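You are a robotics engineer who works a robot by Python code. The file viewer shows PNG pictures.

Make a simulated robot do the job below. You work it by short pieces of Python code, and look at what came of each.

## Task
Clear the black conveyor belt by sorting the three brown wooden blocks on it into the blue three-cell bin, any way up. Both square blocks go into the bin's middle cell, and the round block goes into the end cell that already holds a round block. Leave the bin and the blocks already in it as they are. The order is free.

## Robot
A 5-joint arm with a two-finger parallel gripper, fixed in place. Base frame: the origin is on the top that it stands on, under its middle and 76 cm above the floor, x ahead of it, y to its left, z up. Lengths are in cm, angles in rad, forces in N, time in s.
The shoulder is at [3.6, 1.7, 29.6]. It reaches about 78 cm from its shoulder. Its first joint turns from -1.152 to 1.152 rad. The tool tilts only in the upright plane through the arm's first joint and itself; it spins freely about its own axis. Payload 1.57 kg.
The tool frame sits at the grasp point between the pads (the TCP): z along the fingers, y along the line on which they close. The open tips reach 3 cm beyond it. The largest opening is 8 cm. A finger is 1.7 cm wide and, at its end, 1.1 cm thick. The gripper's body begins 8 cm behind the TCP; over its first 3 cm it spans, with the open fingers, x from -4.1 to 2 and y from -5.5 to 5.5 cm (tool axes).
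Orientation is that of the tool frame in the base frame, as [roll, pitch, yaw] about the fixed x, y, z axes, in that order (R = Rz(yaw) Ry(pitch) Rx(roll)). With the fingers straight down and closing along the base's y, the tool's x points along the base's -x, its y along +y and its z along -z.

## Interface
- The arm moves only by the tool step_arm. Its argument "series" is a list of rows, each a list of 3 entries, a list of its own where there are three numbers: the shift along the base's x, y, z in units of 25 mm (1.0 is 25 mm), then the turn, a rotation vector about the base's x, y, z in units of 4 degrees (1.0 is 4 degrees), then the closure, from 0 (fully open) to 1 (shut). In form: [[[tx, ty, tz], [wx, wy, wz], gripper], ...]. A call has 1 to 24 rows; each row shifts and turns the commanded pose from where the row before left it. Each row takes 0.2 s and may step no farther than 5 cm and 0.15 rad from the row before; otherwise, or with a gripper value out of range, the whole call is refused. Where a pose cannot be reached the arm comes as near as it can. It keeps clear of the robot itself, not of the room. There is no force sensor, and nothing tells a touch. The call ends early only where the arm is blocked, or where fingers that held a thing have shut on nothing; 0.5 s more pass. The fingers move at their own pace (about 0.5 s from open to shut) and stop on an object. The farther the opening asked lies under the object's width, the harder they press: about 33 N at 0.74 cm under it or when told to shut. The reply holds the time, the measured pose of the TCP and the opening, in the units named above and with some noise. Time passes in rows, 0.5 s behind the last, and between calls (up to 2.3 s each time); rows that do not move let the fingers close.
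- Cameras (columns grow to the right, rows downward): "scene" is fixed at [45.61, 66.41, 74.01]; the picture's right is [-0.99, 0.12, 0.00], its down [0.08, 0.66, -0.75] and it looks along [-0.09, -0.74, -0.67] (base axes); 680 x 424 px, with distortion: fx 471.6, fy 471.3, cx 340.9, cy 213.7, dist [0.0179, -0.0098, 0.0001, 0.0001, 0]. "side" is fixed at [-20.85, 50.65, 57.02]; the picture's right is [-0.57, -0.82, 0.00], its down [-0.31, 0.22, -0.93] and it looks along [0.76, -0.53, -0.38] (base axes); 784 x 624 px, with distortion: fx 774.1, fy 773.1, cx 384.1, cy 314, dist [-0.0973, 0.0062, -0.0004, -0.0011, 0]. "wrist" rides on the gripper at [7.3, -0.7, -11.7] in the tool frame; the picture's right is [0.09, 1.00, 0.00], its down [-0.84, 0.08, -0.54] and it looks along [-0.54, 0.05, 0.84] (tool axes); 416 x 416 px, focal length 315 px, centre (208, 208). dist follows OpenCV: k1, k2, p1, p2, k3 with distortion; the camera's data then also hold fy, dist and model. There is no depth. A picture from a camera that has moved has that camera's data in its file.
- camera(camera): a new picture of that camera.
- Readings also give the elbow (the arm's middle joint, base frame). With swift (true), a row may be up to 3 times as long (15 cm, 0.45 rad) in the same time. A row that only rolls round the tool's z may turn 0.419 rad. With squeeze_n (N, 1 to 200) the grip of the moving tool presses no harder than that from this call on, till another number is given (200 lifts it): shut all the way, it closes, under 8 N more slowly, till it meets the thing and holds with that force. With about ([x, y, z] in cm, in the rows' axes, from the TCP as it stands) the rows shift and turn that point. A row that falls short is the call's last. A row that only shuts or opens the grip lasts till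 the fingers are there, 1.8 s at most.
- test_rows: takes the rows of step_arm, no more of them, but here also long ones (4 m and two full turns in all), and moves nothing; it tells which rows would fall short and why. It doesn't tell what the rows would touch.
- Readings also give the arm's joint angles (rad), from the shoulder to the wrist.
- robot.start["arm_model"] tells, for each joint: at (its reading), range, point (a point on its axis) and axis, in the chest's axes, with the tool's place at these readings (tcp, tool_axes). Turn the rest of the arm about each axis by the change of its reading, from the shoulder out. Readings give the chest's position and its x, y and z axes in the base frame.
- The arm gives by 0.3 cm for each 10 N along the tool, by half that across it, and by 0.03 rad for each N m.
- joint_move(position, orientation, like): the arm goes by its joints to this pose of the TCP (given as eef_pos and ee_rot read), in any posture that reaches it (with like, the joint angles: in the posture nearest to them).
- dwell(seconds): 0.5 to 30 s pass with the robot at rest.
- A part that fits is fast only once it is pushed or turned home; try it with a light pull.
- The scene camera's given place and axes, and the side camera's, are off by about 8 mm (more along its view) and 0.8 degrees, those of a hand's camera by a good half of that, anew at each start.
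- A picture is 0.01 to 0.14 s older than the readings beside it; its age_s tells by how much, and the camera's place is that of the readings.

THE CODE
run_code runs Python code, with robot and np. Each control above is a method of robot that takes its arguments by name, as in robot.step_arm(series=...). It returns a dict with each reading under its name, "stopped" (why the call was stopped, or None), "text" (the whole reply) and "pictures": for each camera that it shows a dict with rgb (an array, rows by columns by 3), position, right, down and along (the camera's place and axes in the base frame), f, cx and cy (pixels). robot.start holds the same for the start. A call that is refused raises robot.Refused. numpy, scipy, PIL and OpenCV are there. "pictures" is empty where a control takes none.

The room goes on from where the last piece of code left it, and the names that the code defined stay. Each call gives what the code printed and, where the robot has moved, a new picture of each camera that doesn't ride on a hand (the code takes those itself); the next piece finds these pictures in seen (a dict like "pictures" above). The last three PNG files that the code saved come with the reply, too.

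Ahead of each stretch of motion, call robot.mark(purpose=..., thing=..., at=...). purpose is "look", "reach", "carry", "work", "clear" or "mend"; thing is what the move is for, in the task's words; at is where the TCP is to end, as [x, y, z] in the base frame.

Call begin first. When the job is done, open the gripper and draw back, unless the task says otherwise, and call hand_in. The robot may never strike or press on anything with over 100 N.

Request:
begin()

```text
The code runs in /workdir/runs/start0.
clock: 0.0
eef_pos: [36.56, 16.83, 40.11]
ee_rot: [3.141, 0.002, -3.14]
gripper_width: 8.01
joint angles: [-0.431, 0.175, 0.0, 1.243, 0.0, 1.724, 0.431]
elbow: [9.48, 4.45, 54.54]
chest position: [-0.04, 0.03, 29.65]
chest axes: [[1.0, 0.0002, 0.0], [-0.0002, 1.0, 0.0], [0.0, 0.0, 1.0]]
at 0 s; pictures: scene, side
```

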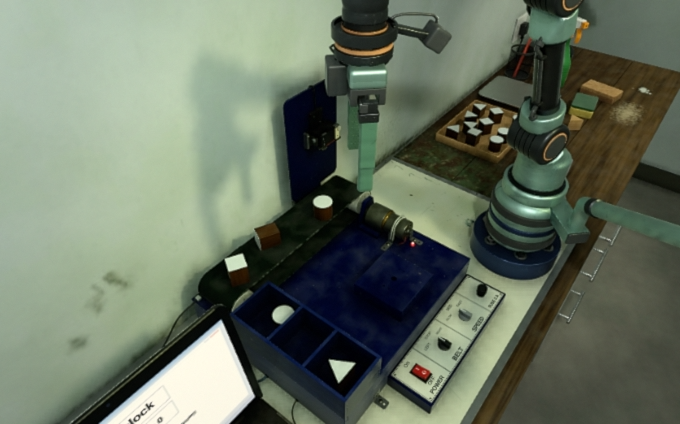

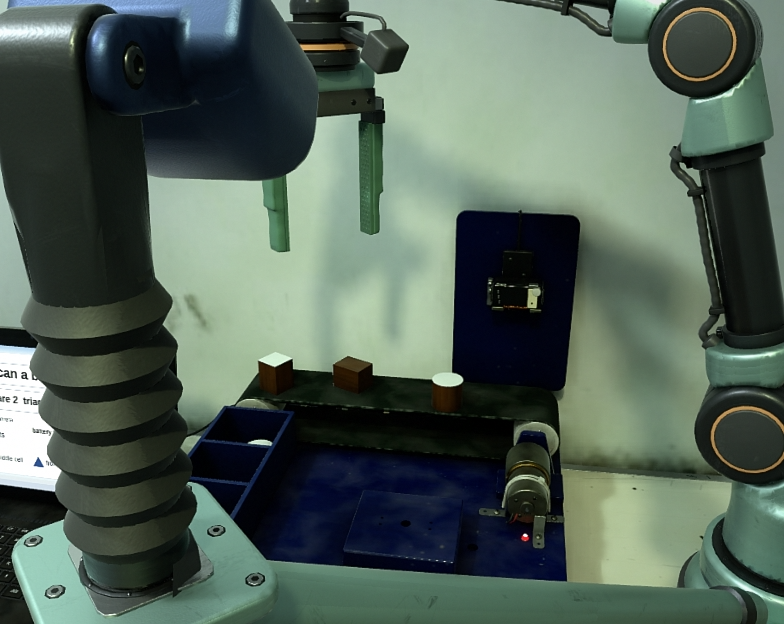

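```python
from PIL import Image
import cv2
print(robot.start.keys())
print(robot.start['text'])
print(robot.start['arm_model'])
for k,p in robot.start['pictures'].items():
    print(k,{a:b for a,b in p.items() if a!='rgb'})
w=robot.camera(camera='wrist')
print(w['text'])
pw=w['pictures']['wrist']
print({a:b for a,b in pw.items() if a!='rgb'})
Image.fromarray(pw['rgb']).resize((832,832),Image.LANCZOS).save('w.png')
sc=robot.start['pictures']['scene']; sd=robot.start['pictures']['side']
def crop(p,box,s,fn,g=1.0):
    im=p['rgb'].astype(float)/255
    im=(im**g*255).astype(np.uint8)
    Image.fromarray(im).crop(box).resize(((box[2]-box[0])*s,(box[3]-box[1])*s),Image.BICUBIC).save(fn)
crop(sc,(180,160,420,424),4,'sc.png',0.6)
crop(sd,(170,320,500,560),4,'sd.png',0.6)
```

```text
dict_keys(['stopped', 'text', 'clock', 'eef_pos', 'ee_rot', 'gripper_width', 'joint angles', 'elbow', 'chest position', 'chest axes', 'pictures', 'arm_model'])
clock: 0.0
eef_pos: [36.56, 16.83, 40.11]
ee_rot: [3.141, 0.002, -3.14]
gripper_width: 8.01
joint angles: [-0.431, 0.175, 0.0, 1.243, 0.0, 1.724, 0.431]
elbow: [9.48, 4.45, 54.54]
chest position: [-0.04, 0.03, 29.65]
chest axes: [[1.0, 0.0002, 0.0], [-0.0002, 1.0, 0.0], [0.0, 0.0, 1.0]]
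{'at': [-0.43057, 0.17436, 0.0, 1.2418, 0.0, 1.72526, 0.43022], 'range': [[-1.11701, 1.11701], [-1.46608, 2.05949], [0.0, 0.0], [0.03491, 2.56563], [0.0, 0.0], [-1.8675, 2.16421], [-3.00197, 3.00197]], 'point': [[0.0, 0.0, -10.6], [3.64, 1.67, 0.0], [4.85, 2.23, 7.61], [9.83, 4.51, 24.96], [18.19, 8.35, 28.8], [36.65, 16.83, 31.97], [36.65, 16.83, 25.97]], 'axis': [[0.0, 0.0, -1.0], [-0.4173, 0.9088, 0.0], [0.0, 0.0, 0.0], [-0.4173, 0.9088, 0.0], [0.0, 0.0, 0.0], [-0.4173, 0.9088, 0.0], [0.0001, 0.0001, -1.0]], 'slides': [False, False, False, False, False, False, False], 'tcp': [36.65, 16.83, 10.47], 'tool_axes': [[-1.0, -0.0002, -0.0001], [-0.0002, 1.0, 0.0001], [0.0001, 0.0001, -1.0]]}
scene {'position': array([45.61, 66.41, 74.01]), 'right': array([-0.9924,  0.1234,  0.    ]), 'down': array([ 0.0823,  0.6619, -0.7451]), 'along': array([-0.0919, -0.7394, -0.667 ]), 'f': 471.6, 'cx': 340.9, 'cy': 213.7, 'fy': 471.3, 'dist': array([ 0.0179, -0.0098,  0.0001,  0.0001,  0.    ]), 'model': 'radial', 'age_s': 0.027}
wrist {'position': array([29.42, 16.23, 51.73]), 'right': array([-9.210e-02,  9.957e-01, -3.000e-04]), 'down': array([0.8369, 0.0776, 0.5419]), 'along': array([ 0.5396,  0.0497, -0.8404]), 'f': 315.3, 'cx': 208.0, 'cy': 208.0, 'age_s': 0.026}
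side {'position': array([-20.85,  50.65,  57.02]), 'right': array([-0.5743, -0.8187,  0.    ]), 'down': array([-0.3098,  0.2173, -0.9256]), 'along': array([ 0.7578, -0.5316, -0.3784]), 'f': 774.1, 'cx': 384.1, 'cy': 314.0, 'fy': 773.1, 'dist': array([-0.0973,  0.0062, -0.0004, -0.0011,  0.    ]), 'model': 'radial', 'age_s': 0.053}
taken
{'position': array([29.42, 16.23, 51.73]), 'right': array([-9.210e-02,  9.957e-01, -3.000e-04]), 'down': array([0.8369, 0.0776, 0.5419]), 'along': array([ 0.5396,  0.0497, -0.8404]), 'f': 315.3, 'cx': 208.0, 'cy': 208.0, 'age_s': 0.026}
at 0 s; pictures: w.png, sc.png, sd.png
```

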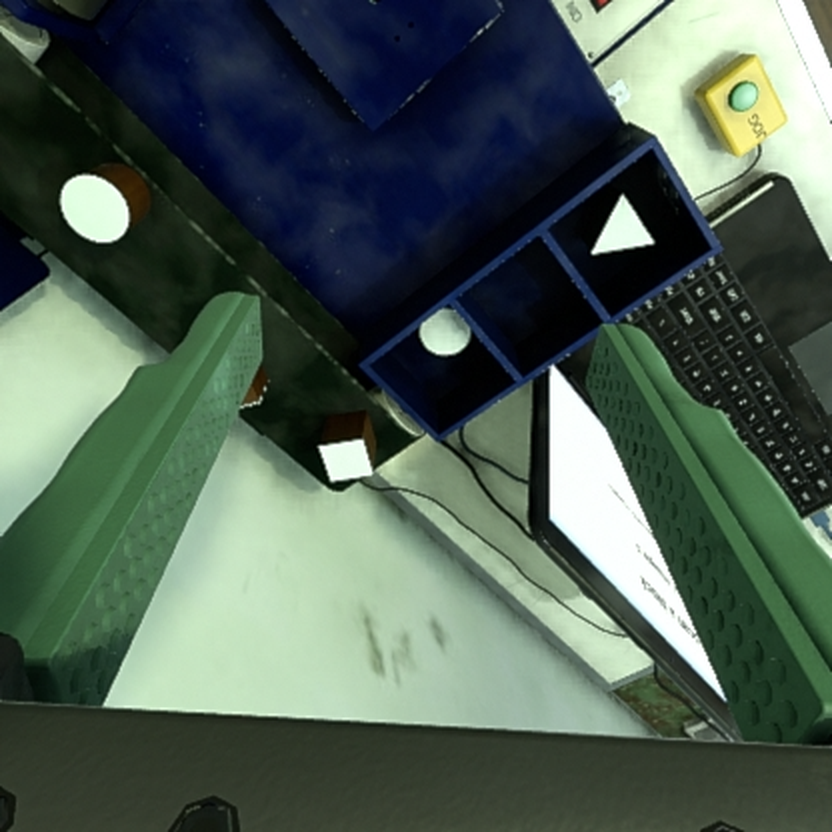

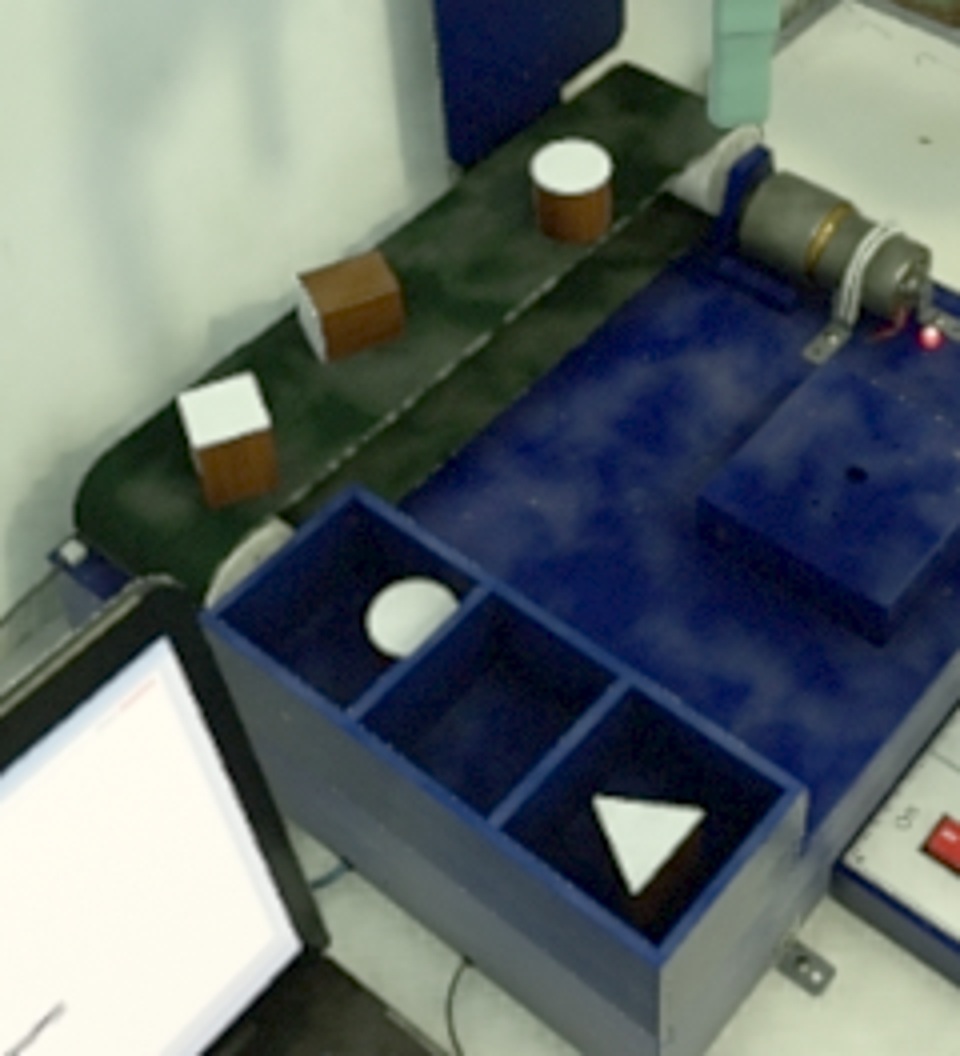

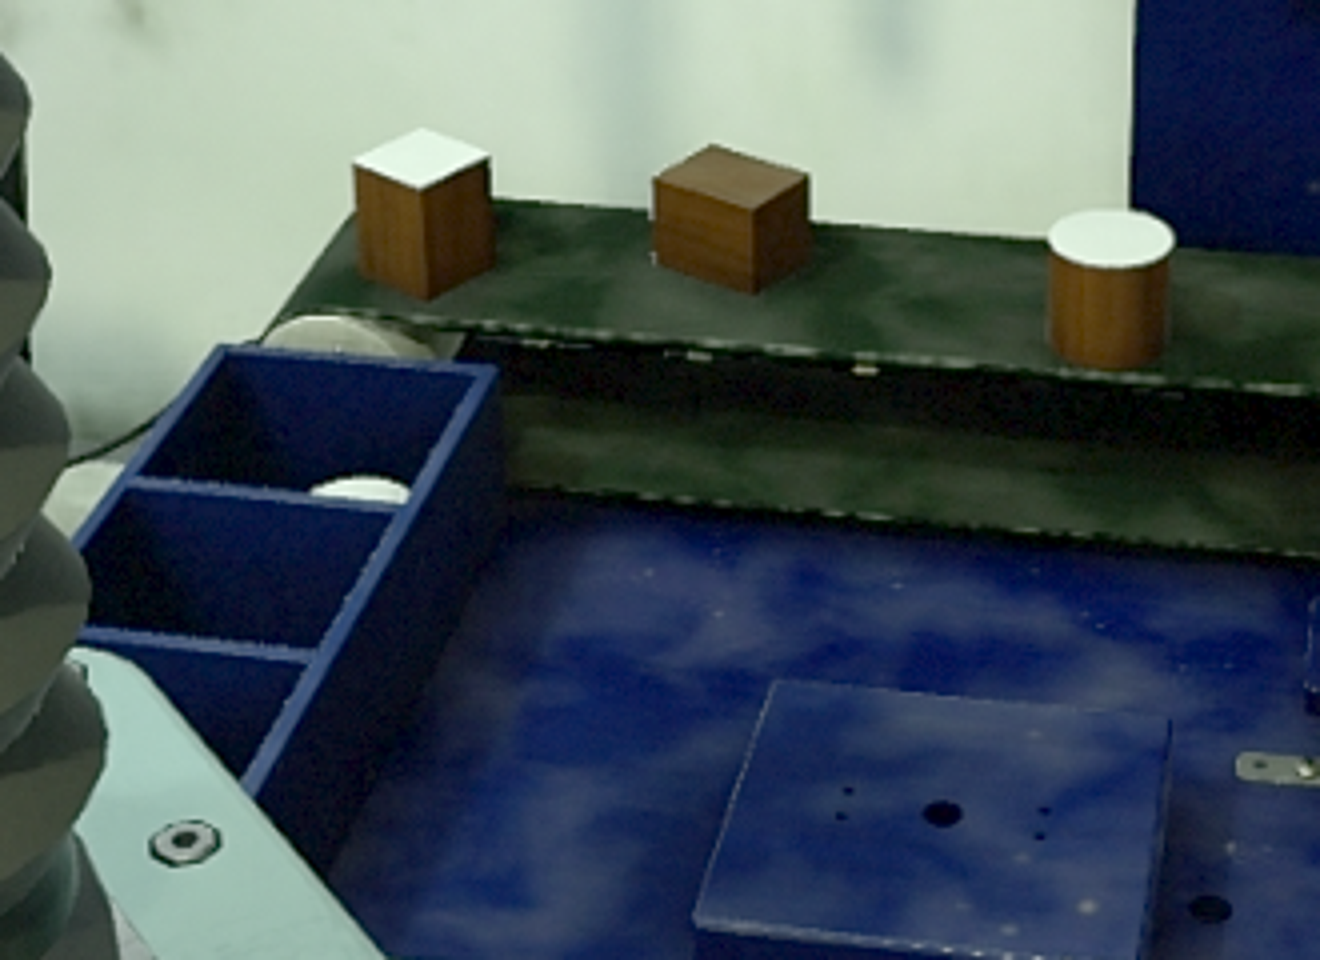

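```python
def avg(cam,n=6):
    ims=[];ps=[]
    for i in range(n):
        r=robot.camera(camera=cam); p=r['pictures'][cam]; ims.append(p['rgb'].astype(float)); ps.append(p)
    q=dict(p); q['rgb']=np.mean(ims,0)
    for k in ('position','right','down','along'): q[k]=np.mean([x[k] for x in ps],0)
    return q
SC=avg('scene');SD=avg('side');W0=avg('wrist')
from PIL import ImageDraw
def crop(p,box,s,fn,g=1.0,grid=10,pts=None,lines=None):
    im=np.clip(p['rgb'].astype(float)/255,0,1)
    im=(im**g*255).astype(np.uint8)
    I=Image.fromarray(im).crop(box).resize(((box[2]-box[0])*s,(box[3]-box[1])*s),Image.BICUBIC)
    d=ImageDraw.Draw(I)
    T=lambda u,v:((u+0.5-box[0])*s,(v+0.5-box[1])*s)
    if grid:
        for u in range((box[0]//grid+1)*grid,box[2],grid):
            x,_=T(u,0); d.line([(x,0),(x,8)],fill=(255,0,0)); d.text((x-8,9),str(u),fill=(255,0,0))
        for v in range((box[1]//grid+1)*grid,box[3],grid):
            _,y=T(0,v); d.line([(0,y),(8,y)],fill=(255,0,0)); d.text((9,y-5),str(v),fill=(255,0,0))
    if pts is not None:
        for (u,v) in pts:
            x,y=T(u,v); d.ellipse([x-2,y-2,x+2,y+2],fill=(255,0,0))
    if lines is not None:
        for L in lines:
            d.line([T(*q) for q in L],fill=(255,0,255),width=1)
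    I.save(fn)
crop(SC,(215,180,395,410),6,'sc.png',0.55)
crop(SD,(180,340,480,540),5,'sd.png',0.55)
crop(W0,(150,50,380,260),6,'w.png',0.55)
print(robot.camera(camera='scene')['text'])
```

```text
taken
at 0 s; pictures: sc.png, sd.png, w.png
```

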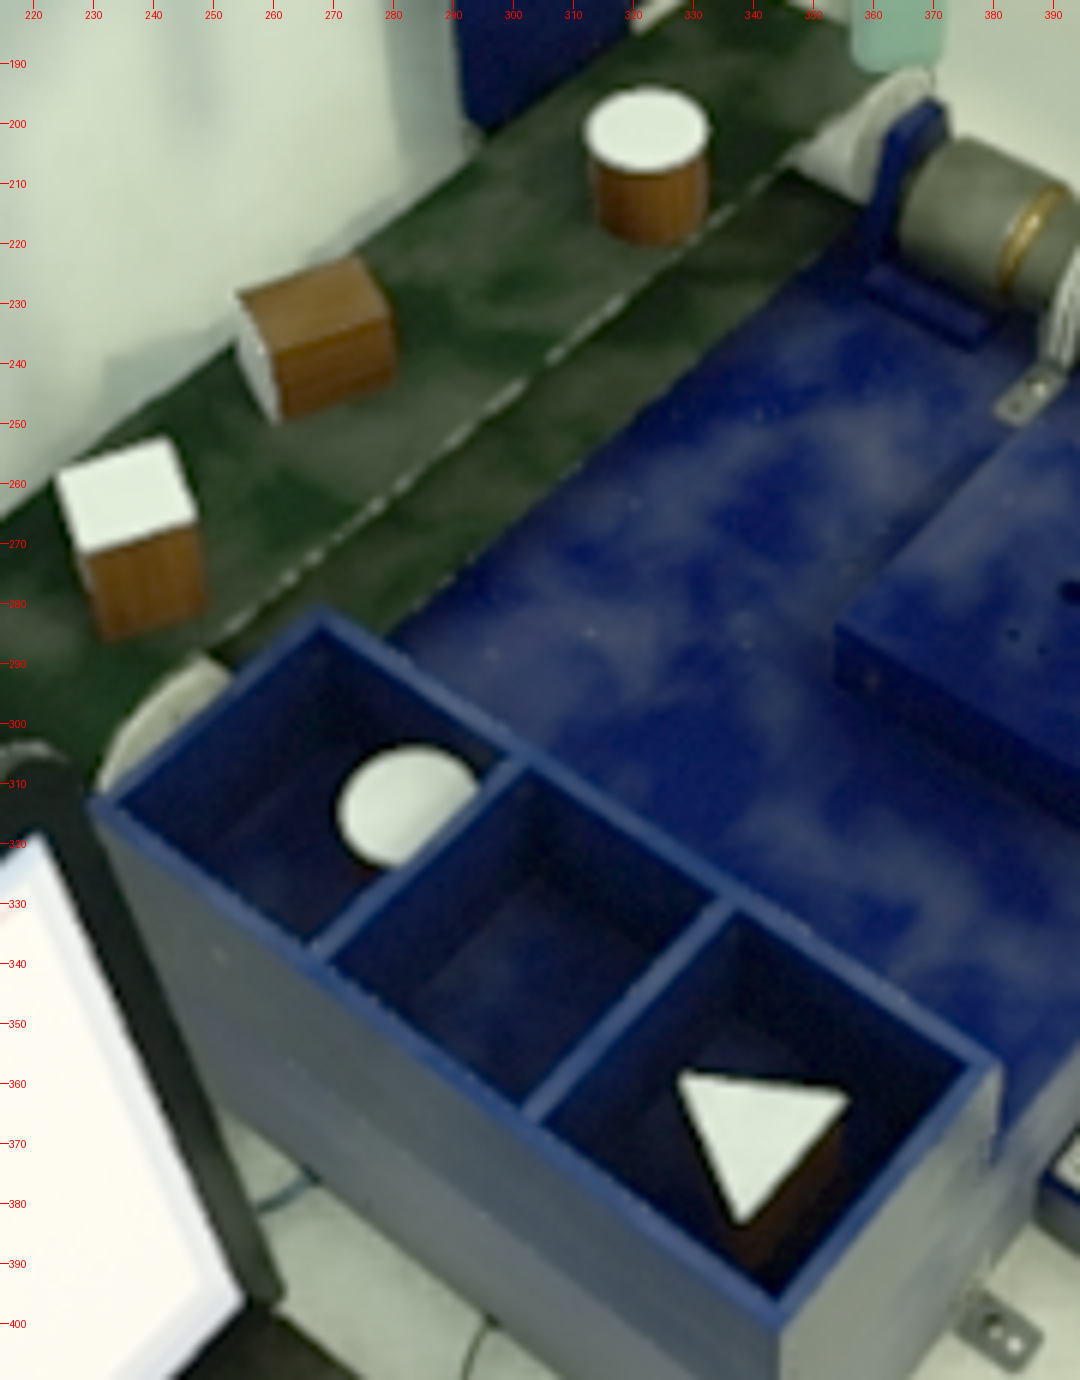

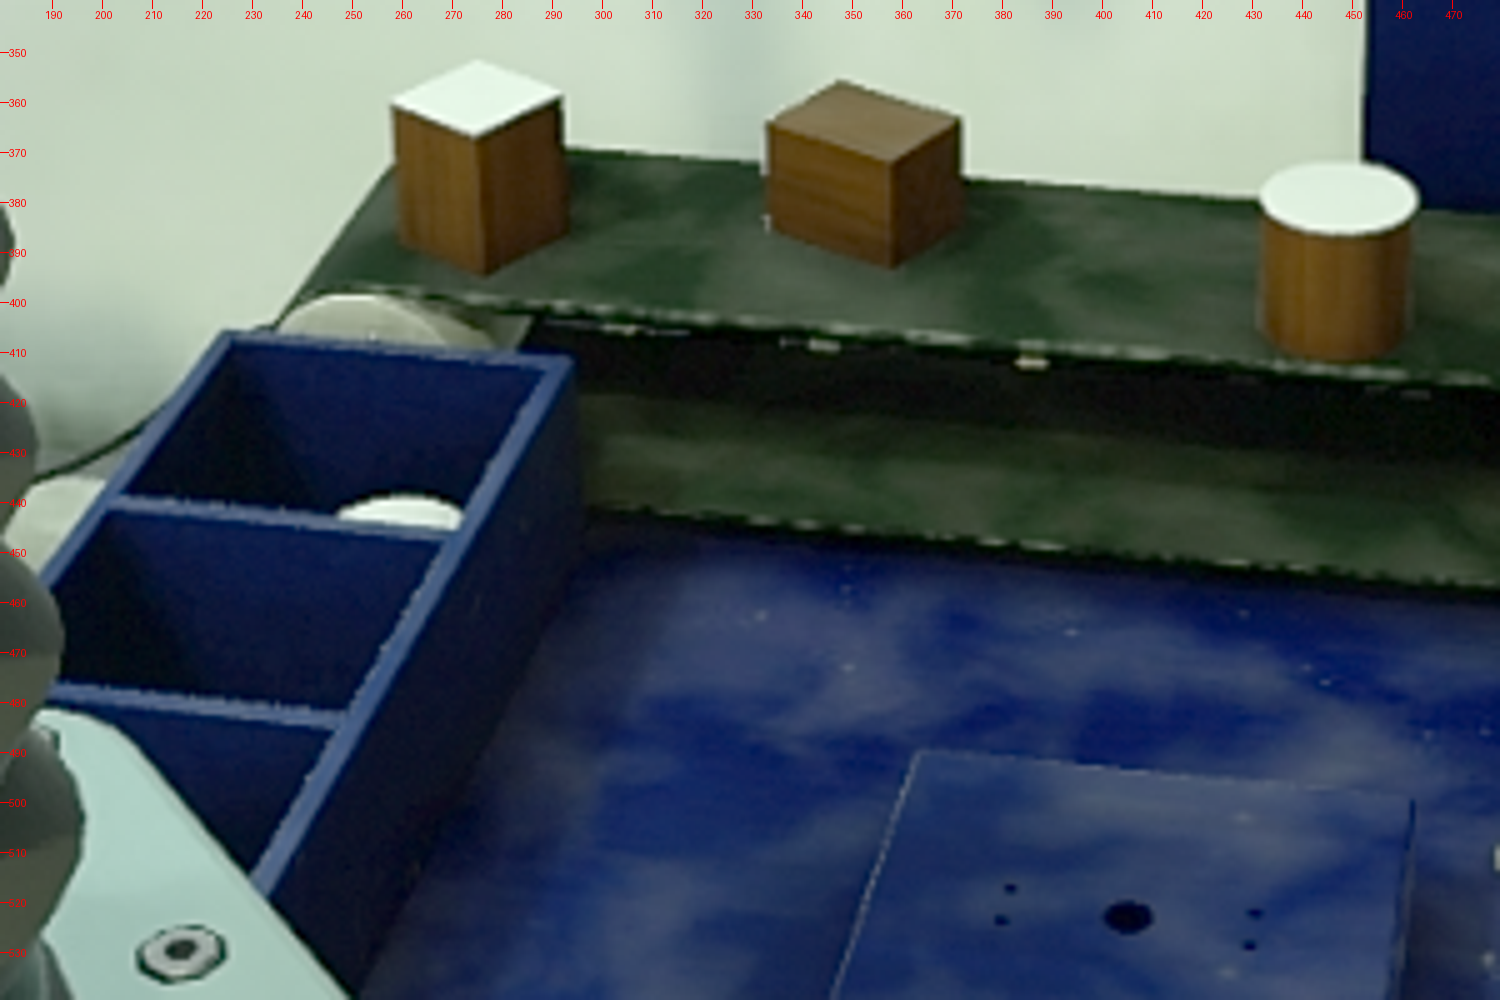

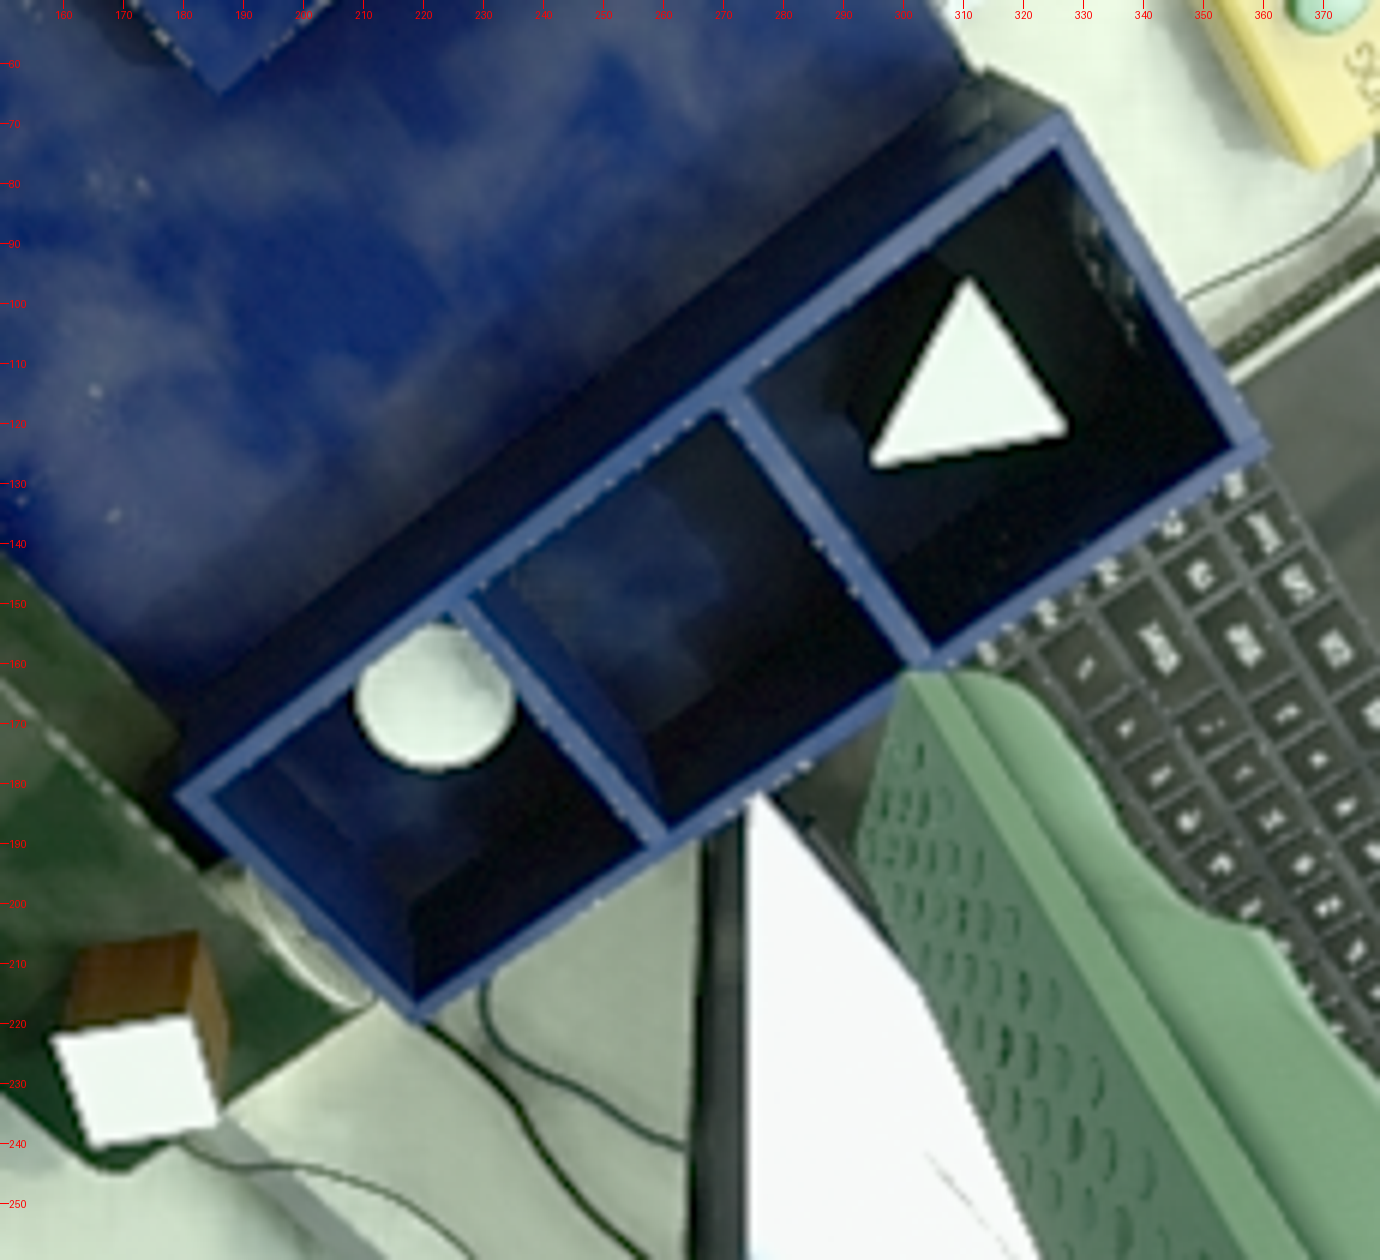

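```python
from scipy.optimize import least_squares
from scipy.spatial.transform import Rotation as Rot
def camR(p):
    M=np.array([p['right'],p['down'],p['along']]); u,s,vt=np.linalg.svd(M); return u@vt
def proj(p,X,d=np.zeros(6)):
    X=np.atleast_2d(X); R=camR(p)
    c=(X-p['position'])@R.T-d[:3]
    c=c@Rot.from_rotvec(d[3:]).as_matrix()
    x=c[:,0]/c[:,2];y=c[:,1]/c[:,2]
    if 'dist' in p:
        k1,k2,p1,p2,k3=p['dist'];r2=x*x+y*y;f=1+k1*r2+k2*r2*r2
        x,y=x*f+2*p1*x*y+p2*(r2+2*x*x),y*f+p1*(r2+2*y*y)+2*p2*x*y
    return np.c_[p['f']*x+p['cx'],p.get('fy',p['f'])*y+p['cy']]-0.5
def Z(box,s): return lambda x,y:(box[0]+x/s-0.5,box[1]+y/s-0.5)
a=Z((215,180),6);b=Z((180,340),5);c=Z((150,50),6)
views={'sc':(SC,0),'sd':(SD,1),'w0':(W0,2)}
def blob(p,seed,thr=170):
    m=(p['rgb'].min(2)>thr).astype(np.uint8)
    n,l,st,ce=cv2.connectedComponentsWithStats(m)
    k=l[int(seed[1]),int(seed[0])]; return tuple(ce[k]),st[k]
print(blob(W0,(47,104),130))
obs={
'B1':dict(sc=a(320,603),sd=b(574,357),w0=c(174,796)),
'B2':dict(sc=a(88,803),sd=b(224,331),w0=c(418,1027)),
'B3':dict(sc=a(778,1332),w0=c(1272,446)),
'B4':dict(sc=a(1001,1063),w0=c(1062,108)),
'D1n':dict(sc=a(523,755),sd=b(461,533),w0=c(452,598)),
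'D1f':dict(sc=a(312,962),sd=b(108,501),w0=c(662,847)),
'D2n':dict(sc=a(735,895),sd=b(346,720),w0=c(724,390)),
'Apm':dict(sc=a(55,472),sd=b(478,60),w0=c(90,1149)),
'Amm':dict(sc=a(166,436),sd=b(563,94),w0=c(52,1035)),
'Amp':dict(sc=a(197,518),sd=b(474,137),w0=c(190,1015)),
'App':dict(sc=a(82,554),sd=b(391,101),w0=c(221,1124)),
'Amp_b':dict(sc=a(207,609),sd=b(484,277),w0=c(197,931)),
'App_b':dict(sc=a(103,644),sd=b(400,243),w0=c(230,1040)),
'Spm':dict(sc=a(237,293),sd=b(842,80)),
'Smm':dict(sc=a(355,257),sd=b(961,117)),
'Smp':dict(sc=a(392,318),sd=b(890,162)),
'Spp':dict(sc=a(273,355),sd=b(766,122)),
'Smp_b':dict(sc=a(396,385),sd=b(892,269)),
'Spp_b':dict(sc=a(280,424),sd=b(768,230)),
'R':dict(sc=a(647,129),sd=b(1339,198),w0=blob(W0,(47,104),130)[0]),
'T1':dict(sc=a(678,1072),w0=c(871,467)),
'T2':dict(sc=a(850,1098),w0=c(969,277)),
'T3':dict(sc=a(740,1225),w0=c(1069,432)),
'Rbin':dict(sc=a(412,808),w0=c(436,697)),
'hole':dict(sc=a(1072,592),sd=b(1128,917)),
'pl':dict(sc=a(836,622),sd=b(918,751),w0=c(221,97)),
}
sig=np.array([[.6,.6,1.0,.011,.011,.011],[.6,.6,1.0,.011,.011,.011],[.35,.35,.5,.006,.006,.006]])
def BA(obs,views,extra=None,verbose=True):
    names=list(obs)
    def res(x):
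        D=x[:18].reshape(3,6);P=dict(zip(names,x[18:].reshape(-1,3)))
        r=[(D/sig).ravel()]
        for n in names:
            for v,uv in obs[n].items():
                r.append((proj(views[v][0],P[n],D[views[v][1]])[0]-uv)/0.5)
        if extra: r.append(extra(P,D))
        return np.concatenate(r)
    x0=np.r_[np.zeros(18),np.tile([45,10,12.],len(names))]
    s=least_squares(res,x0)
    s=least_squares(res,s.x,loss='soft_l1',f_scale=2)
    D=s.x[:18].reshape(3,6);P=dict(zip(names,s.x[18:].reshape(-1,3)))
    if verbose:
        print(D.round(3))
        for n in names: print(n,P[n].round(2),{v:(proj(views[v][0],P[n],D[views[v][1]])[0]-uv).round(1).tolist() for v,uv in obs[n].items()})
    return P,D
def extra(P,D):
    r=[]
    for g in (['B1','B2','B3','B4','D1n','D1f','D2n'],['Apm','Amm','Amp','App'],['Amp_b','App_b','Smp_b','Spp_b'],['Spm','Smm','Smp','Spp'],['T1','T2','T3']):
        z=np.array([P[n][2] for n in g]); r+=list((z-z.mean())/0.05)
    return np.array(r)
np.set_printoptions(suppress=True,linewidth=150)
P,D=BA(obs,views,extra)
crop(SD,(240,60,420,270),5,'sd.png',0.7)
crop(SC,(310,50,420,210),6,'sc.png',0.7)
```

```text
((np.float64(46.941847206385404), np.float64(103.8939566704675)), array([ 30,  87,  35,  34, 877], dtype=int32))
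[[ 0.584 -0.022 -0.255 -0.002  0.001 -0.007]
 [ 0.134 -0.05  -0.036  0.002 -0.007  0.008]
 [-0.02   0.146  0.308  0.005 -0.005  0.004]]
B1 [50.71 13.92 12.45] {'sc': [-0.0, 0.1], 'sd': [0.2, -0.0], 'w0': [0.1, 0.1]}
B2 [56.74 20.17 12.46] {'sc': [0.3, 0.7], 'sd': [-0.1, -0.2], 'w0': [-0.6, 0.1]}
B3 [40.48 36.49 12.46] {'sc': [0.7, 0.2], 'w0': [-0.3, 0.4]}
B4 [34.38 30.29 12.44] {'sc': [-0.5, -0.4], 'w0': [0.3, -0.2]}
D1n [45.3  19.76 12.45] {'sc': [0.3, -0.3], 'sd': [-0.3, 0.1], 'w0': [-0.3, 0.1]}
D1f [51.02 25.51 12.44] {'sc': [-0.3, -0.3], 'sd': [0.0, -0.0], 'w0': [0.3, -0.3]}
D2n [40.26 24.88 12.46] {'sc': [-0.3, 0.2], 'sd': [0.3, 0.1], 'w0': [0.2, -0.0]}
Apm [57.39 12.63 17.32] {'sc': [-0.2, 0.1], 'sd': [0.1, -0.2], 'w0': [0.1, -0.2]}
Amm [54.39 11.78 17.31] {'sc': [0.2, 0.8], 'sd': [1.0, -0.2], 'w0': [0.4, 0.6]}
Amp [53.5  14.75 17.32] {'sc': [-0.0, 0.1], 'sd': [0.2, 0.1], 'w0': [0.1, 0.1]}
App [56.45 15.54 17.31] {'sc': [0.2, -0.5], 'sd': [-0.5, 0.3], 'w0': [-0.3, 0.0]}
Amp_b [53.7  14.67 13.52] {'sc': [0.0, -0.0], 'sd': [0.1, -0.1], 'w0': [0.1, 0.1]}
App_b [56.54 15.55 13.53] {'sc': [-0.4, -0.1], 'sd': [-0.4, -0.3], 'w0': [-0.2, -1.3]}
Spm [52.7   5.11 16.45] {'sc': [0.0, -0.3], 'sd': [-0.1, 0.1]}
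Smm [49.23  3.92 16.45] {'sc': [0.0, -0.3], 'sd': [-0.2, 0.1]}
Smp [48.2   6.64 16.44] {'sc': [0.1, -0.4], 'sd': [-0.2, 0.1]}
Spp [51.67  7.91 16.47] {'sc': [-0.2, -0.0], 'sd': [0.1, 0.3]}
Smp_b [48.31  6.57 13.53] {'sc': [0.0, -0.2], 'sd': [-0.1, 0.1]}
Spp_b [51.76  7.9  13.54] {'sc': [-0.1, 0.2], 'sd': [0.1, 0.0]}
R [40.07 -0.38 16.76] {'sc': [0.1, 0.4], 'sd': [0.1, -0.2], 'w0': [0.0, 0.1]}
T1 [42.09 28.74 10.79] {'sc': [-0.0, 0.2], 'w0': [-0.2, -0.1]}
T2 [37.94 29.87 10.77] {'sc': [-0.2, -0.1], 'w0': [0.1, -0.1]}
T3 [40.99 32.89 10.77] {'sc': [0.2, -0.1], 'w0': [0.0, 0.2]}
Rbin [48.46 19.87 10.69] {'sc': [-0.1, -0.1], 'w0': [0.0, -0.1]}
hole [28.93 13.8   9.79] {'sc': [0.0, 0.2], 'sd': [0.1, -0.1]}
pl [35.99 14.08  9.79] {'sc': [0.1, 0.0], 'sd': [-0.2, 0.0], 'w0': [-0.2, -0.1]}
at 0 s; pictures: sd.png, sc.png
```

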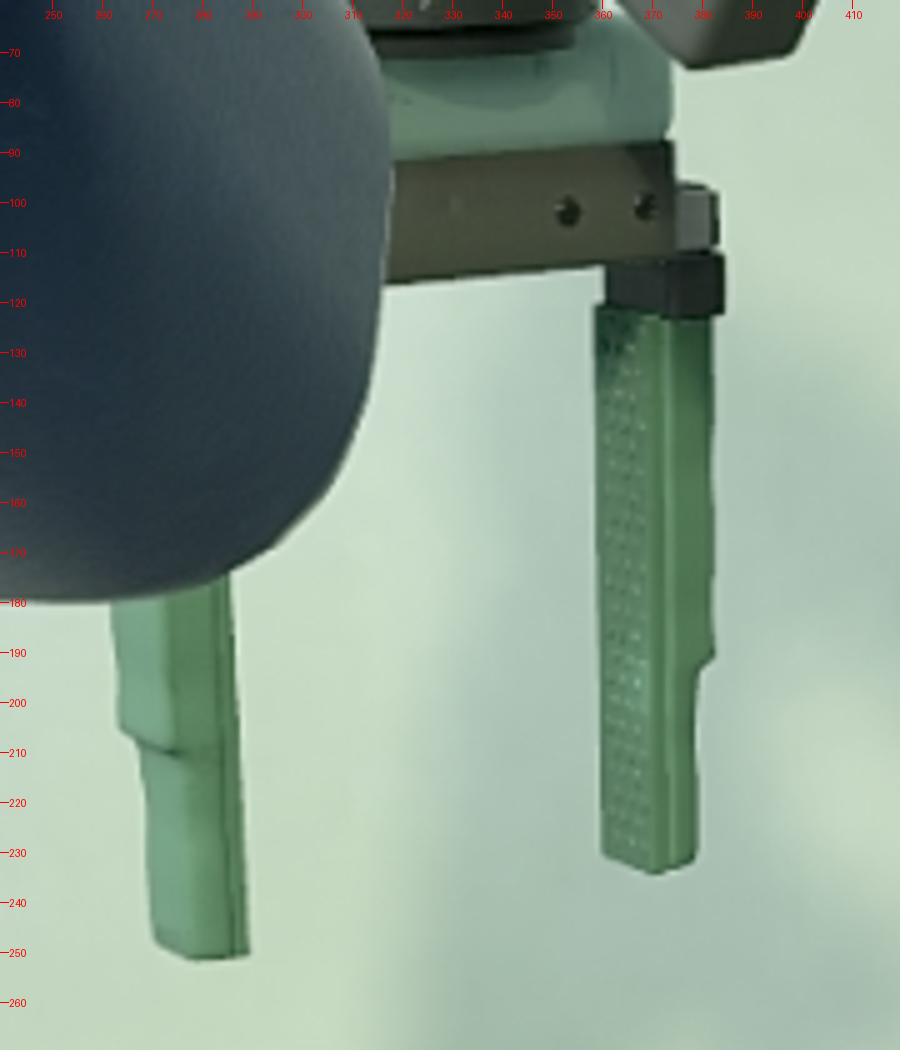

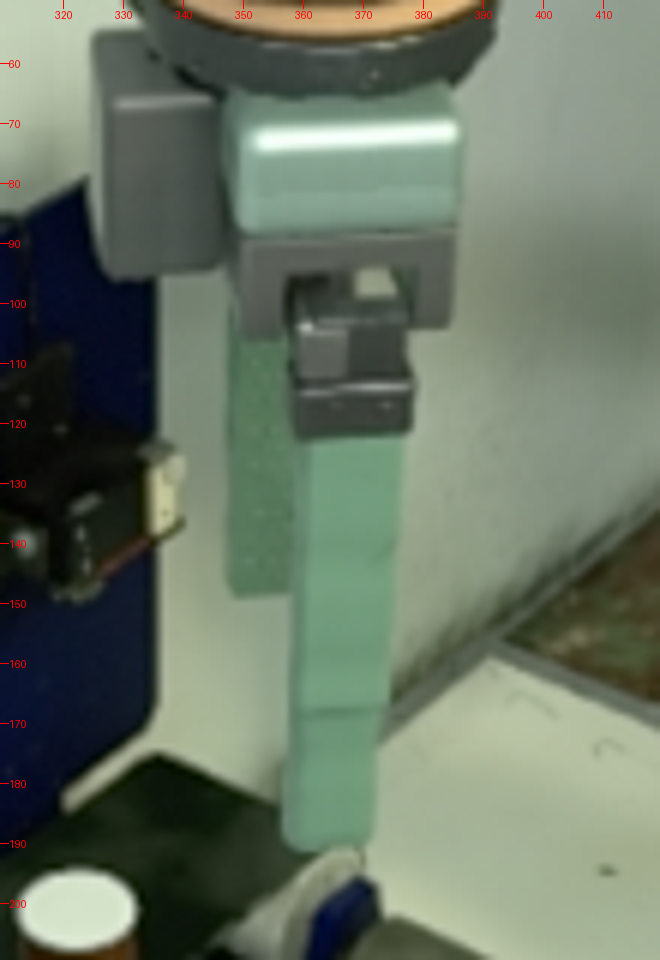

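```python
b2=Z((240,60),5);a2=Z((310,50),6);c2=Z((0,0),2)
known={'F1':[35.75,12.83,37.11],'F2':[37.45,12.83,37.11],'F3':[35.75,20.83,37.11],'F4':[37.45,20.83,37.11],'F5':[36.6,21.93,37.11]}
fo={'F1':dict(sd=b2(655,874),w0=c2(260,295)),'F2':dict(sd=b2(602,856),sc=a2(227,597),w0=c2(263,356)),'F3':dict(sd=b2(250,955),w0=c(902,672)),'F4':dict(w0=c(856,853)),'F5':dict(sc=a2(327,852))}
for n in fo:
    print(n,{v:(proj(views[v][0],known[n],D[views[v][1]])[0]-uv).round(1).tolist() for v,uv in fo[n].items()})
obs.update(fo)
def extra2(P,D):
    r=list(extra(P,D))
    for n in known: r+=list((P[n]-known[n])/[0.08,0.08,0.1])
    return np.array(r)
P,D=BA(obs,views,extra2)
def ray(p,uv,d):
    s=least_squares(lambda X:np.r_[proj(p,X,d)[0]-uv,(X-p['position'])@p['along']-50],p['position']+50*p['along'])
    o=p['position']+d[:3]@camR(p); v=s.x-o; return o,v/np.linalg.norm(v)
def onz(p,uv,d,z):
    o,v=ray(p,uv,d); return o+v*(z-o[2])/v[2]
def tri(**kw):
    s=least_squares(lambda X:np.concatenate([proj(views[v][0],X,D[views[v][1]])[0]-uv for v,uv in kw.items()]),[45,10,12.]); return s.x.round(2),s.fun.round(1)
print('board top left',tri(sc=(283,101),sd=(457,210)))
print('board bottom',tri(sc=(334,170),sd=(564,392)))
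print('cam', tri(sc=(337,130),sd=(539,297)))
print('laptop scr bottom',tri(sc=a(245,1298),w0=c(755,790)))
crop(SC,(60,270,300,424),5,'sc.png',0.6)
crop(W0,(230,150,416,400),5,'w.png',0.6)
crop(W0,(170,100,320,230),8,'w2.png',0.35)
```

```text
F1 {'sd': [-0.8, 1.6], 'w0': [-2.3, -0.2]}
F2 {'sd': [-0.4, 1.1], 'sc': [-0.2, 0.9], 'w0': [-2.1, 0.6]}
F3 {'sd': [2.9, 1.2], 'w0': [-9.9, -1.4]}
F4 {'w0': [-9.6, -1.7]}
F5 {'sc': [-0.6, -0.7]}
[[ 0.696 -0.055  1.029 -0.001 -0.001 -0.006]
 [ 0.007 -0.068  1.294  0.003 -0.005  0.006]
 [-0.352  0.071  0.755  0.006 -0.002  0.004]]
B1 [50.55 13.74 12.67] {'sc': [-0.0, 0.1], 'sd': [0.2, 0.0], 'w0': [0.1, 0.1]}
B2 [56.47 19.89 12.67] {'sc': [0.4, 0.7], 'sd': [-0.2, -0.2], 'w0': [-0.7, 0.0]}
B3 [40.46 35.94 12.67] {'sc': [0.6, 0.2], 'w0': [-0.3, 0.4]}
B4 [34.47 29.83 12.64] {'sc': [-0.5, -0.4], 'w0': [0.4, -0.2]}
D1n [45.22 19.48 12.66] {'sc': [0.3, -0.3], 'sd': [-0.3, 0.2], 'w0': [-0.2, 0.1]}
D1f [50.84 25.14 12.65] {'sc': [-0.3, -0.3], 'sd': [0.0, -0.1], 'w0': [0.3, -0.3]}
D2n [40.26 24.52 12.68] {'sc': [-0.3, 0.2], 'sd': [0.4, 0.1], 'w0': [0.3, 0.0]}
Apm [57.11 12.47 17.46] {'sc': [-0.2, 0.1], 'sd': [0.2, -0.2], 'w0': [0.1, -0.2]}
Amm [54.16 11.63 17.46] {'sc': [0.2, 0.8], 'sd': [1.1, -0.2], 'w0': [0.4, 0.6]}
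Amp [53.29 14.56 17.47] {'sc': [-0.0, 0.1], 'sd': [0.2, 0.1], 'w0': [0.1, 0.2]}
App [56.19 15.34 17.46] {'sc': [0.2, -0.5], 'sd': [-0.5, 0.3], 'w0': [-0.2, 0.1]}
Amp_b [53.48 14.47 13.73] {'sc': [0.1, 0.0], 'sd': [0.1, -0.1], 'w0': [0.1, 0.1]}
App_b [56.27 15.34 13.74] {'sc': [-0.3, -0.1], 'sd': [-0.5, -0.3], 'w0': [-0.2, -1.3]}
Spm [52.5   5.07 16.62] {'sc': [0.0, -0.3], 'sd': [-0.1, 0.1]}
Smm [49.09  3.9  16.62] {'sc': [0.0, -0.4], 'sd': [-0.1, 0.1]}
Smp [48.07  6.58 16.62] {'sc': [0.0, -0.4], 'sd': [-0.2, 0.1]}
Spp [51.48  7.83 16.64] {'sc': [-0.2, -0.0], 'sd': [0.1, 0.3]}
Smp_b [48.2   6.5  13.74] {'sc': [-0.0, -0.2], 'sd': [-0.1, 0.1]}
Spp_b [51.58  7.81 13.75] {'sc': [-0.1, 0.2], 'sd': [0.1, 0.0]}
R [40.08 -0.32 16.95] {'sc': [0.1, 0.3], 'sd': [0.1, -0.1], 'w0': [-0.0, 0.0]}
T1 [42.06 28.31 11.02] {'sc': [-0.0, 0.2], 'w0': [-0.2, -0.1]}
T2 [37.98 29.43 11.  ] {'sc': [-0.2, -0.1], 'w0': [0.1, -0.1]}
T3 [40.97 32.4  11.  ] {'sc': [0.1, -0.1], 'w0': [0.0, 0.2]}
Rbin [48.32 19.59 10.93] {'sc': [-0.1, -0.1], 'w0': [0.0, -0.1]}
hole [29.13 13.62 10.07] {'sc': [0.0, 0.2], 'sd': [0.1, -0.1]}
pl [36.07 13.89 10.06] {'sc': [0.1, -0.0], 'sd': [-0.2, 0.0], 'w0': [-0.1, -0.0]}
F1 [35.76 12.76 37.14] {'sd': [-0.4, -0.0], 'w0': [-0.0, -0.1]}
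F2 [37.4  12.76 37.09] {'sd': [0.1, 0.0], 'sc': [0.2, 0.1], 'w0': [0.1, 0.2]}
F3 [35.79 20.9  37.12] {'sd': [0.2, -0.0], 'w0': [-0.0, -0.0]}
F4 [37.45 20.9  37.15] {'w0': [-0.1, -0.0]}
F5 [36.59 21.95 37.08] {'sc': [-0.0, -0.1]}
board top left (array([45.8 , -5.94, 34.51]), array([-0.1,  1.1,  0.4, -0.7]))
board bottom (array([ 36.27, -15.85,  12.12]), array([ 0. ,  0.7,  0.2, -0.3]))
cam (array([ 36.25, -10.12,  25.84]), array([-0. ,  0.1,  0. , -0.1]))
laptop scr bottom (array([53.33, 29.35,  4.39]), array([-0.2, -0.1,  0.1, -0.2]))
at 0 s; pictures: sc.png, w.png, w2.png
```

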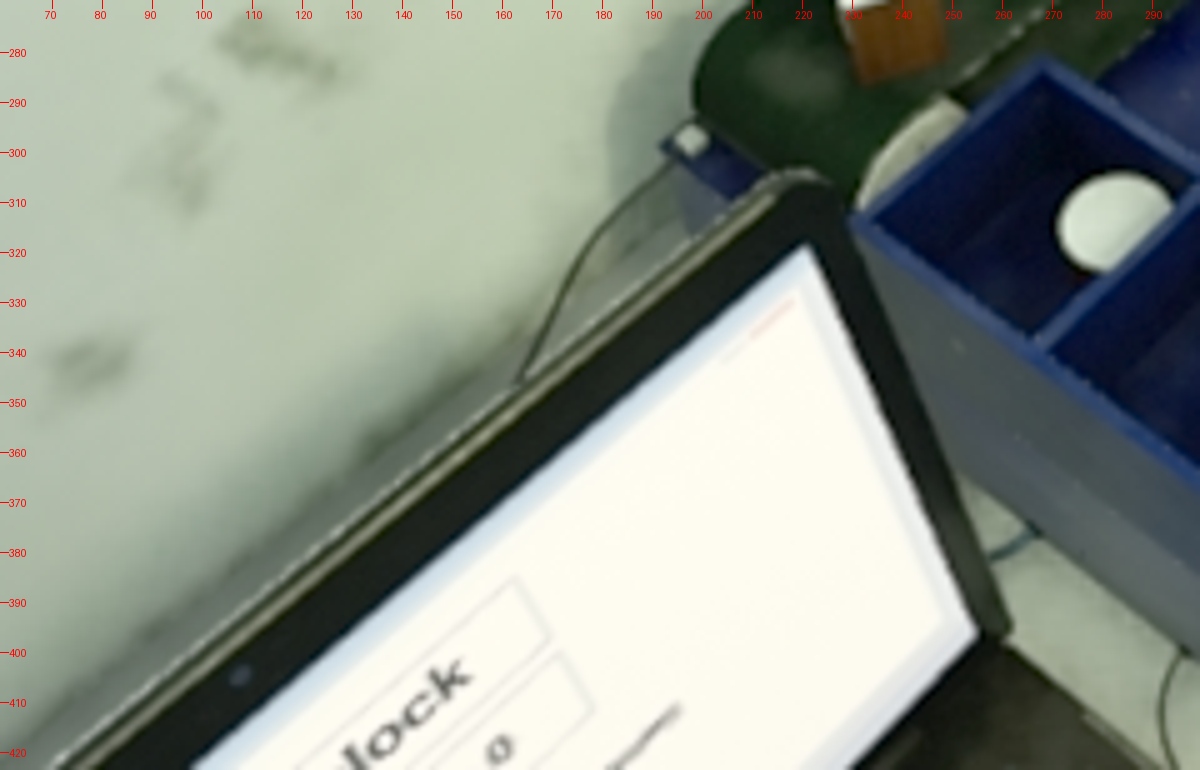

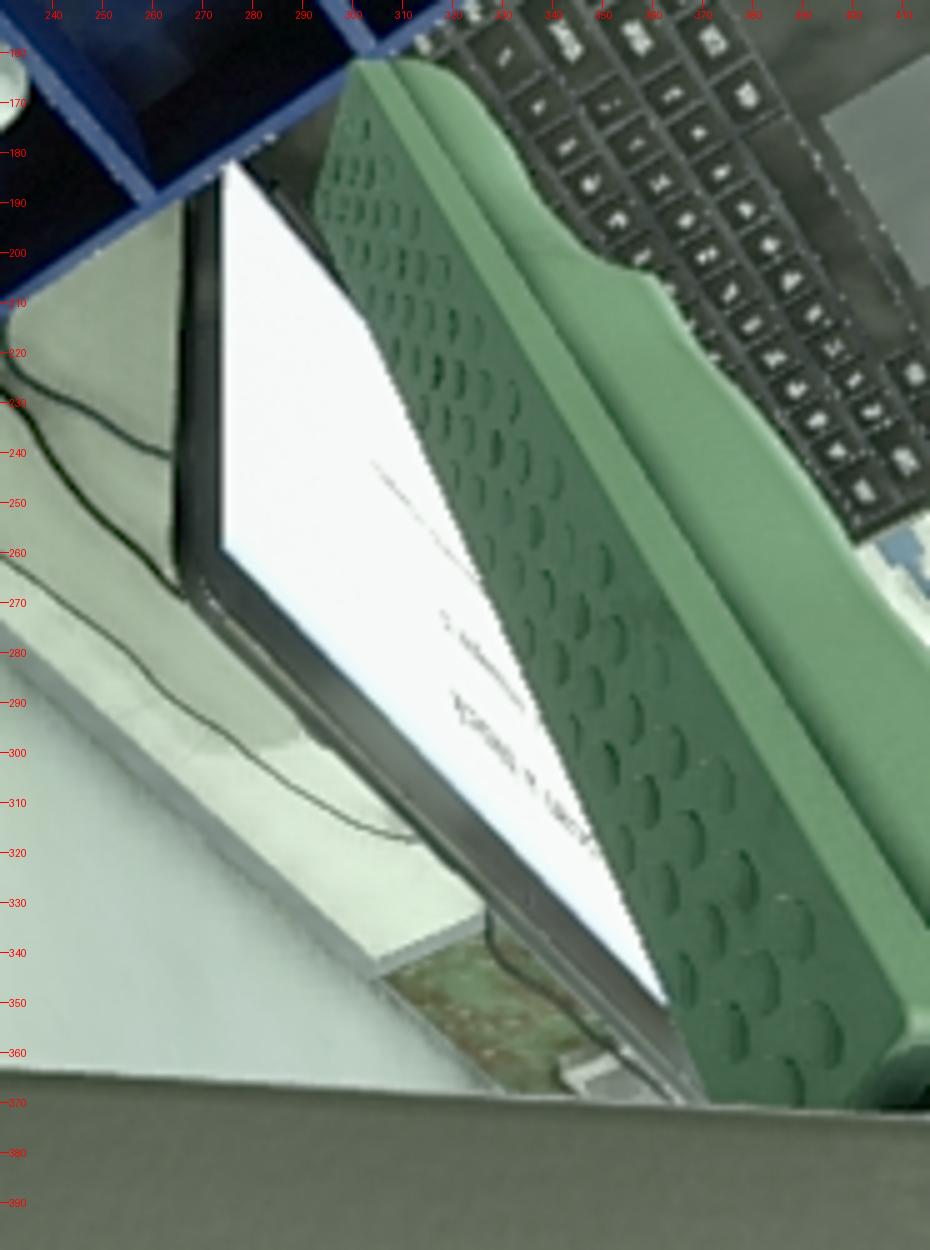

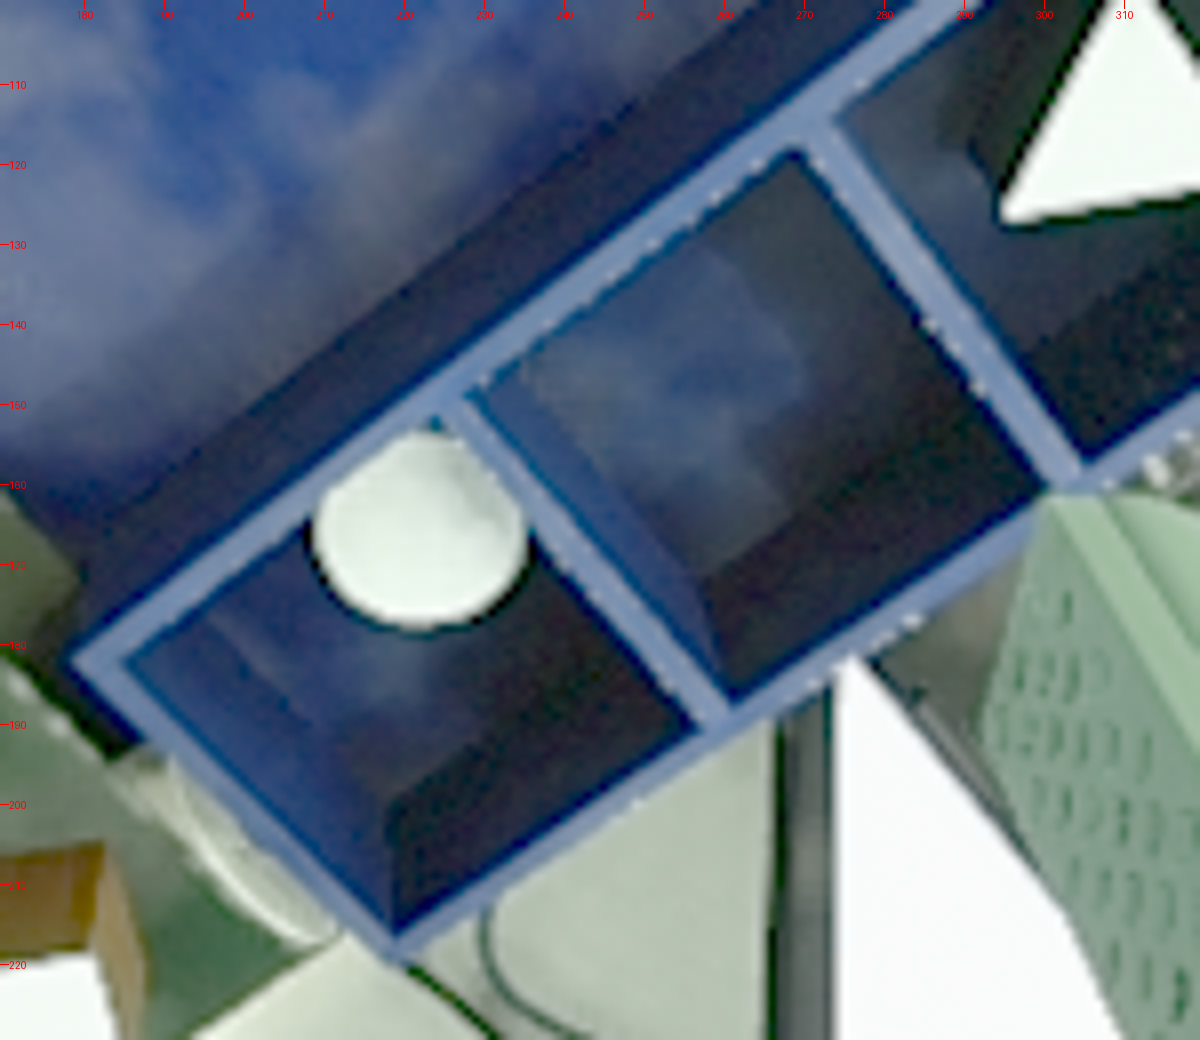

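```python
c3=Z((230,150),5);c4=Z((170,100),8)
O=P['B1'].copy(); ev=(P['B4']-P['B1']+P['B3']-P['B2']); ev[2]=0; ev/=np.linalg.norm(ev); eu=np.array([ev[1],-ev[0],0])
print('bin angle',np.degrees(np.arctan2(eu[1],eu[0])))
uvz=lambda X:np.array([(X-O)@eu,(X-O)@ev,X[2]]).round(2)
for n,kw in dict(laptop=dict(sc=a(40,833),w0=c3(222,547)),stain=dict(sc=(77,342),w0=(218.5,316)),stain2=dict(sc=(113,278),w0=(186,321),sd=(193,312)),
   floor=dict(sc=a(528,895),w0=c4(490,360))).items():
    X,r=tri(**kw); print(n,X,uvz(X),r)
for n in P: print(n,uvz(P[n]))
zr=P['B1'][2]
for q in [(125,660),(398,932),(700,730),(437,413),(465,395),(735,707),(1047,490),(795,148),(833,120),(1088,468)]:
    print(q,uvz(onz(W0,c4(*q),D[2],zr)))
for z in (7,7.5,8): print(z,uvz(onz(W0,c4(388,805),D[2],z)),uvz(onz(W0,c4(700,580),D[2],z)),uvz(onz(SC,a(528,893),D[0],z)))
for z in (0,2): print('wall foot',uvz(onz(W0,c3(370,980),D[2],z)),uvz(onz(SC,a2(485,635),D[0],z)))
crop(SD,(260,0,600,420),3,'sd.png',0.6,grid=20)
crop(SC,(270,0,470,220),5,'sc.png',0.6,grid=20)
```

```text
bin angle 44.943526735727005
laptop [55.98 26.66 20.93] [12.97  5.31 20.93] [-0.2 -0.2  0.1 -0.2]
stain [78.43 22.16 12.37] [ 25.68 -13.73  12.37] [ 0.5  0.5 -0.5  0.7]
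stain2 [72.77 16.24 18.48] [ 17.5  -13.92  18.48] [ 0.9  3.2  0.1  2.1  2.1 -0.9]
floor [45.79 20.77  8.49] [1.6  8.34 8.49] [-2.3 -1.   1.  -1.9]
B1 [ 0.    0.   12.67]
B2 [ 8.54  0.17 12.67]
B3 [ 8.55 22.84 12.67]
B4 [-0.01 22.75 12.64]
D1n [ 0.29  7.84 12.66]
D1f [ 8.26  7.87 12.65]
D2n [ 0.33 14.9  12.68]
Apm [ 3.75 -5.53 17.46]
Amm [ 1.07 -4.04 17.46]
Amp [ 2.52 -1.35 17.47]
App [ 5.12 -2.85 17.46]
Amp_b [ 2.6  -1.55 13.73]
App_b [ 5.19 -2.91 13.74]
Spm [-4.74 -7.51 16.62]
Smm [-7.98 -5.93 16.62]
Smp [-6.81 -3.31 16.62]
Spp [-3.52 -4.84 16.64]
Smp_b [-6.78 -3.46 13.74]
Spp_b [-3.46 -4.93 13.75]
R [-17.34  -2.56  16.95]
T1 [ 4.29 16.32 11.02]
T2 [ 2.18 19.99 11.  ]
T3 [ 6.41 19.98 11.  ]
Rbin [ 2.56  5.72 10.93]
hole [-15.25  15.05  10.07]
pl [-10.14  10.34  10.06]
F1 [-11.16   9.76  37.14]
F2 [-9.99  8.6  37.09]
F3 [-5.39 15.5  37.12]
F4 [-4.21 14.33 37.15]
F5 [-4.08 15.67 37.08]
(125, 660) [ 0.55  0.72 12.67]
(398, 932) [ 7.96  0.79 12.67]
(700, 730) [ 8.02  7.5  12.67]
(437, 413) [ 0.44  7.63 12.67]
(465, 395) [ 0.49  8.17 12.67]
(735, 707) [ 8.04  8.24 12.67]
(1047, 490) [ 7.97 14.52 12.67]
(795, 148) [ 0.57 14.51 12.67]
(833, 120) [ 0.58 15.2  12.67]
(1088, 468) [ 8.06 15.24 12.67]
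7 [8.48 0.33 7.  ] [8.4  8.15 7.  ] [0.74 7.99 7.  ]
7.5 [8.24 0.51 7.5 ] [8.15 8.25 7.5 ] [0.98 8.23 7.5 ]
8 [7.99 0.69 8.  ] [7.91 8.34 8.  ] [1.22 8.48 8.  ]
wall foot [ 61.72 -13.11   0.  ] [-58.45 -13.52   0.  ]
wall foot [ 58.79 -11.96   2.  ] [-55.97 -12.04   2.  ]
at 0 s; pictures: sd.png, sc.png
```

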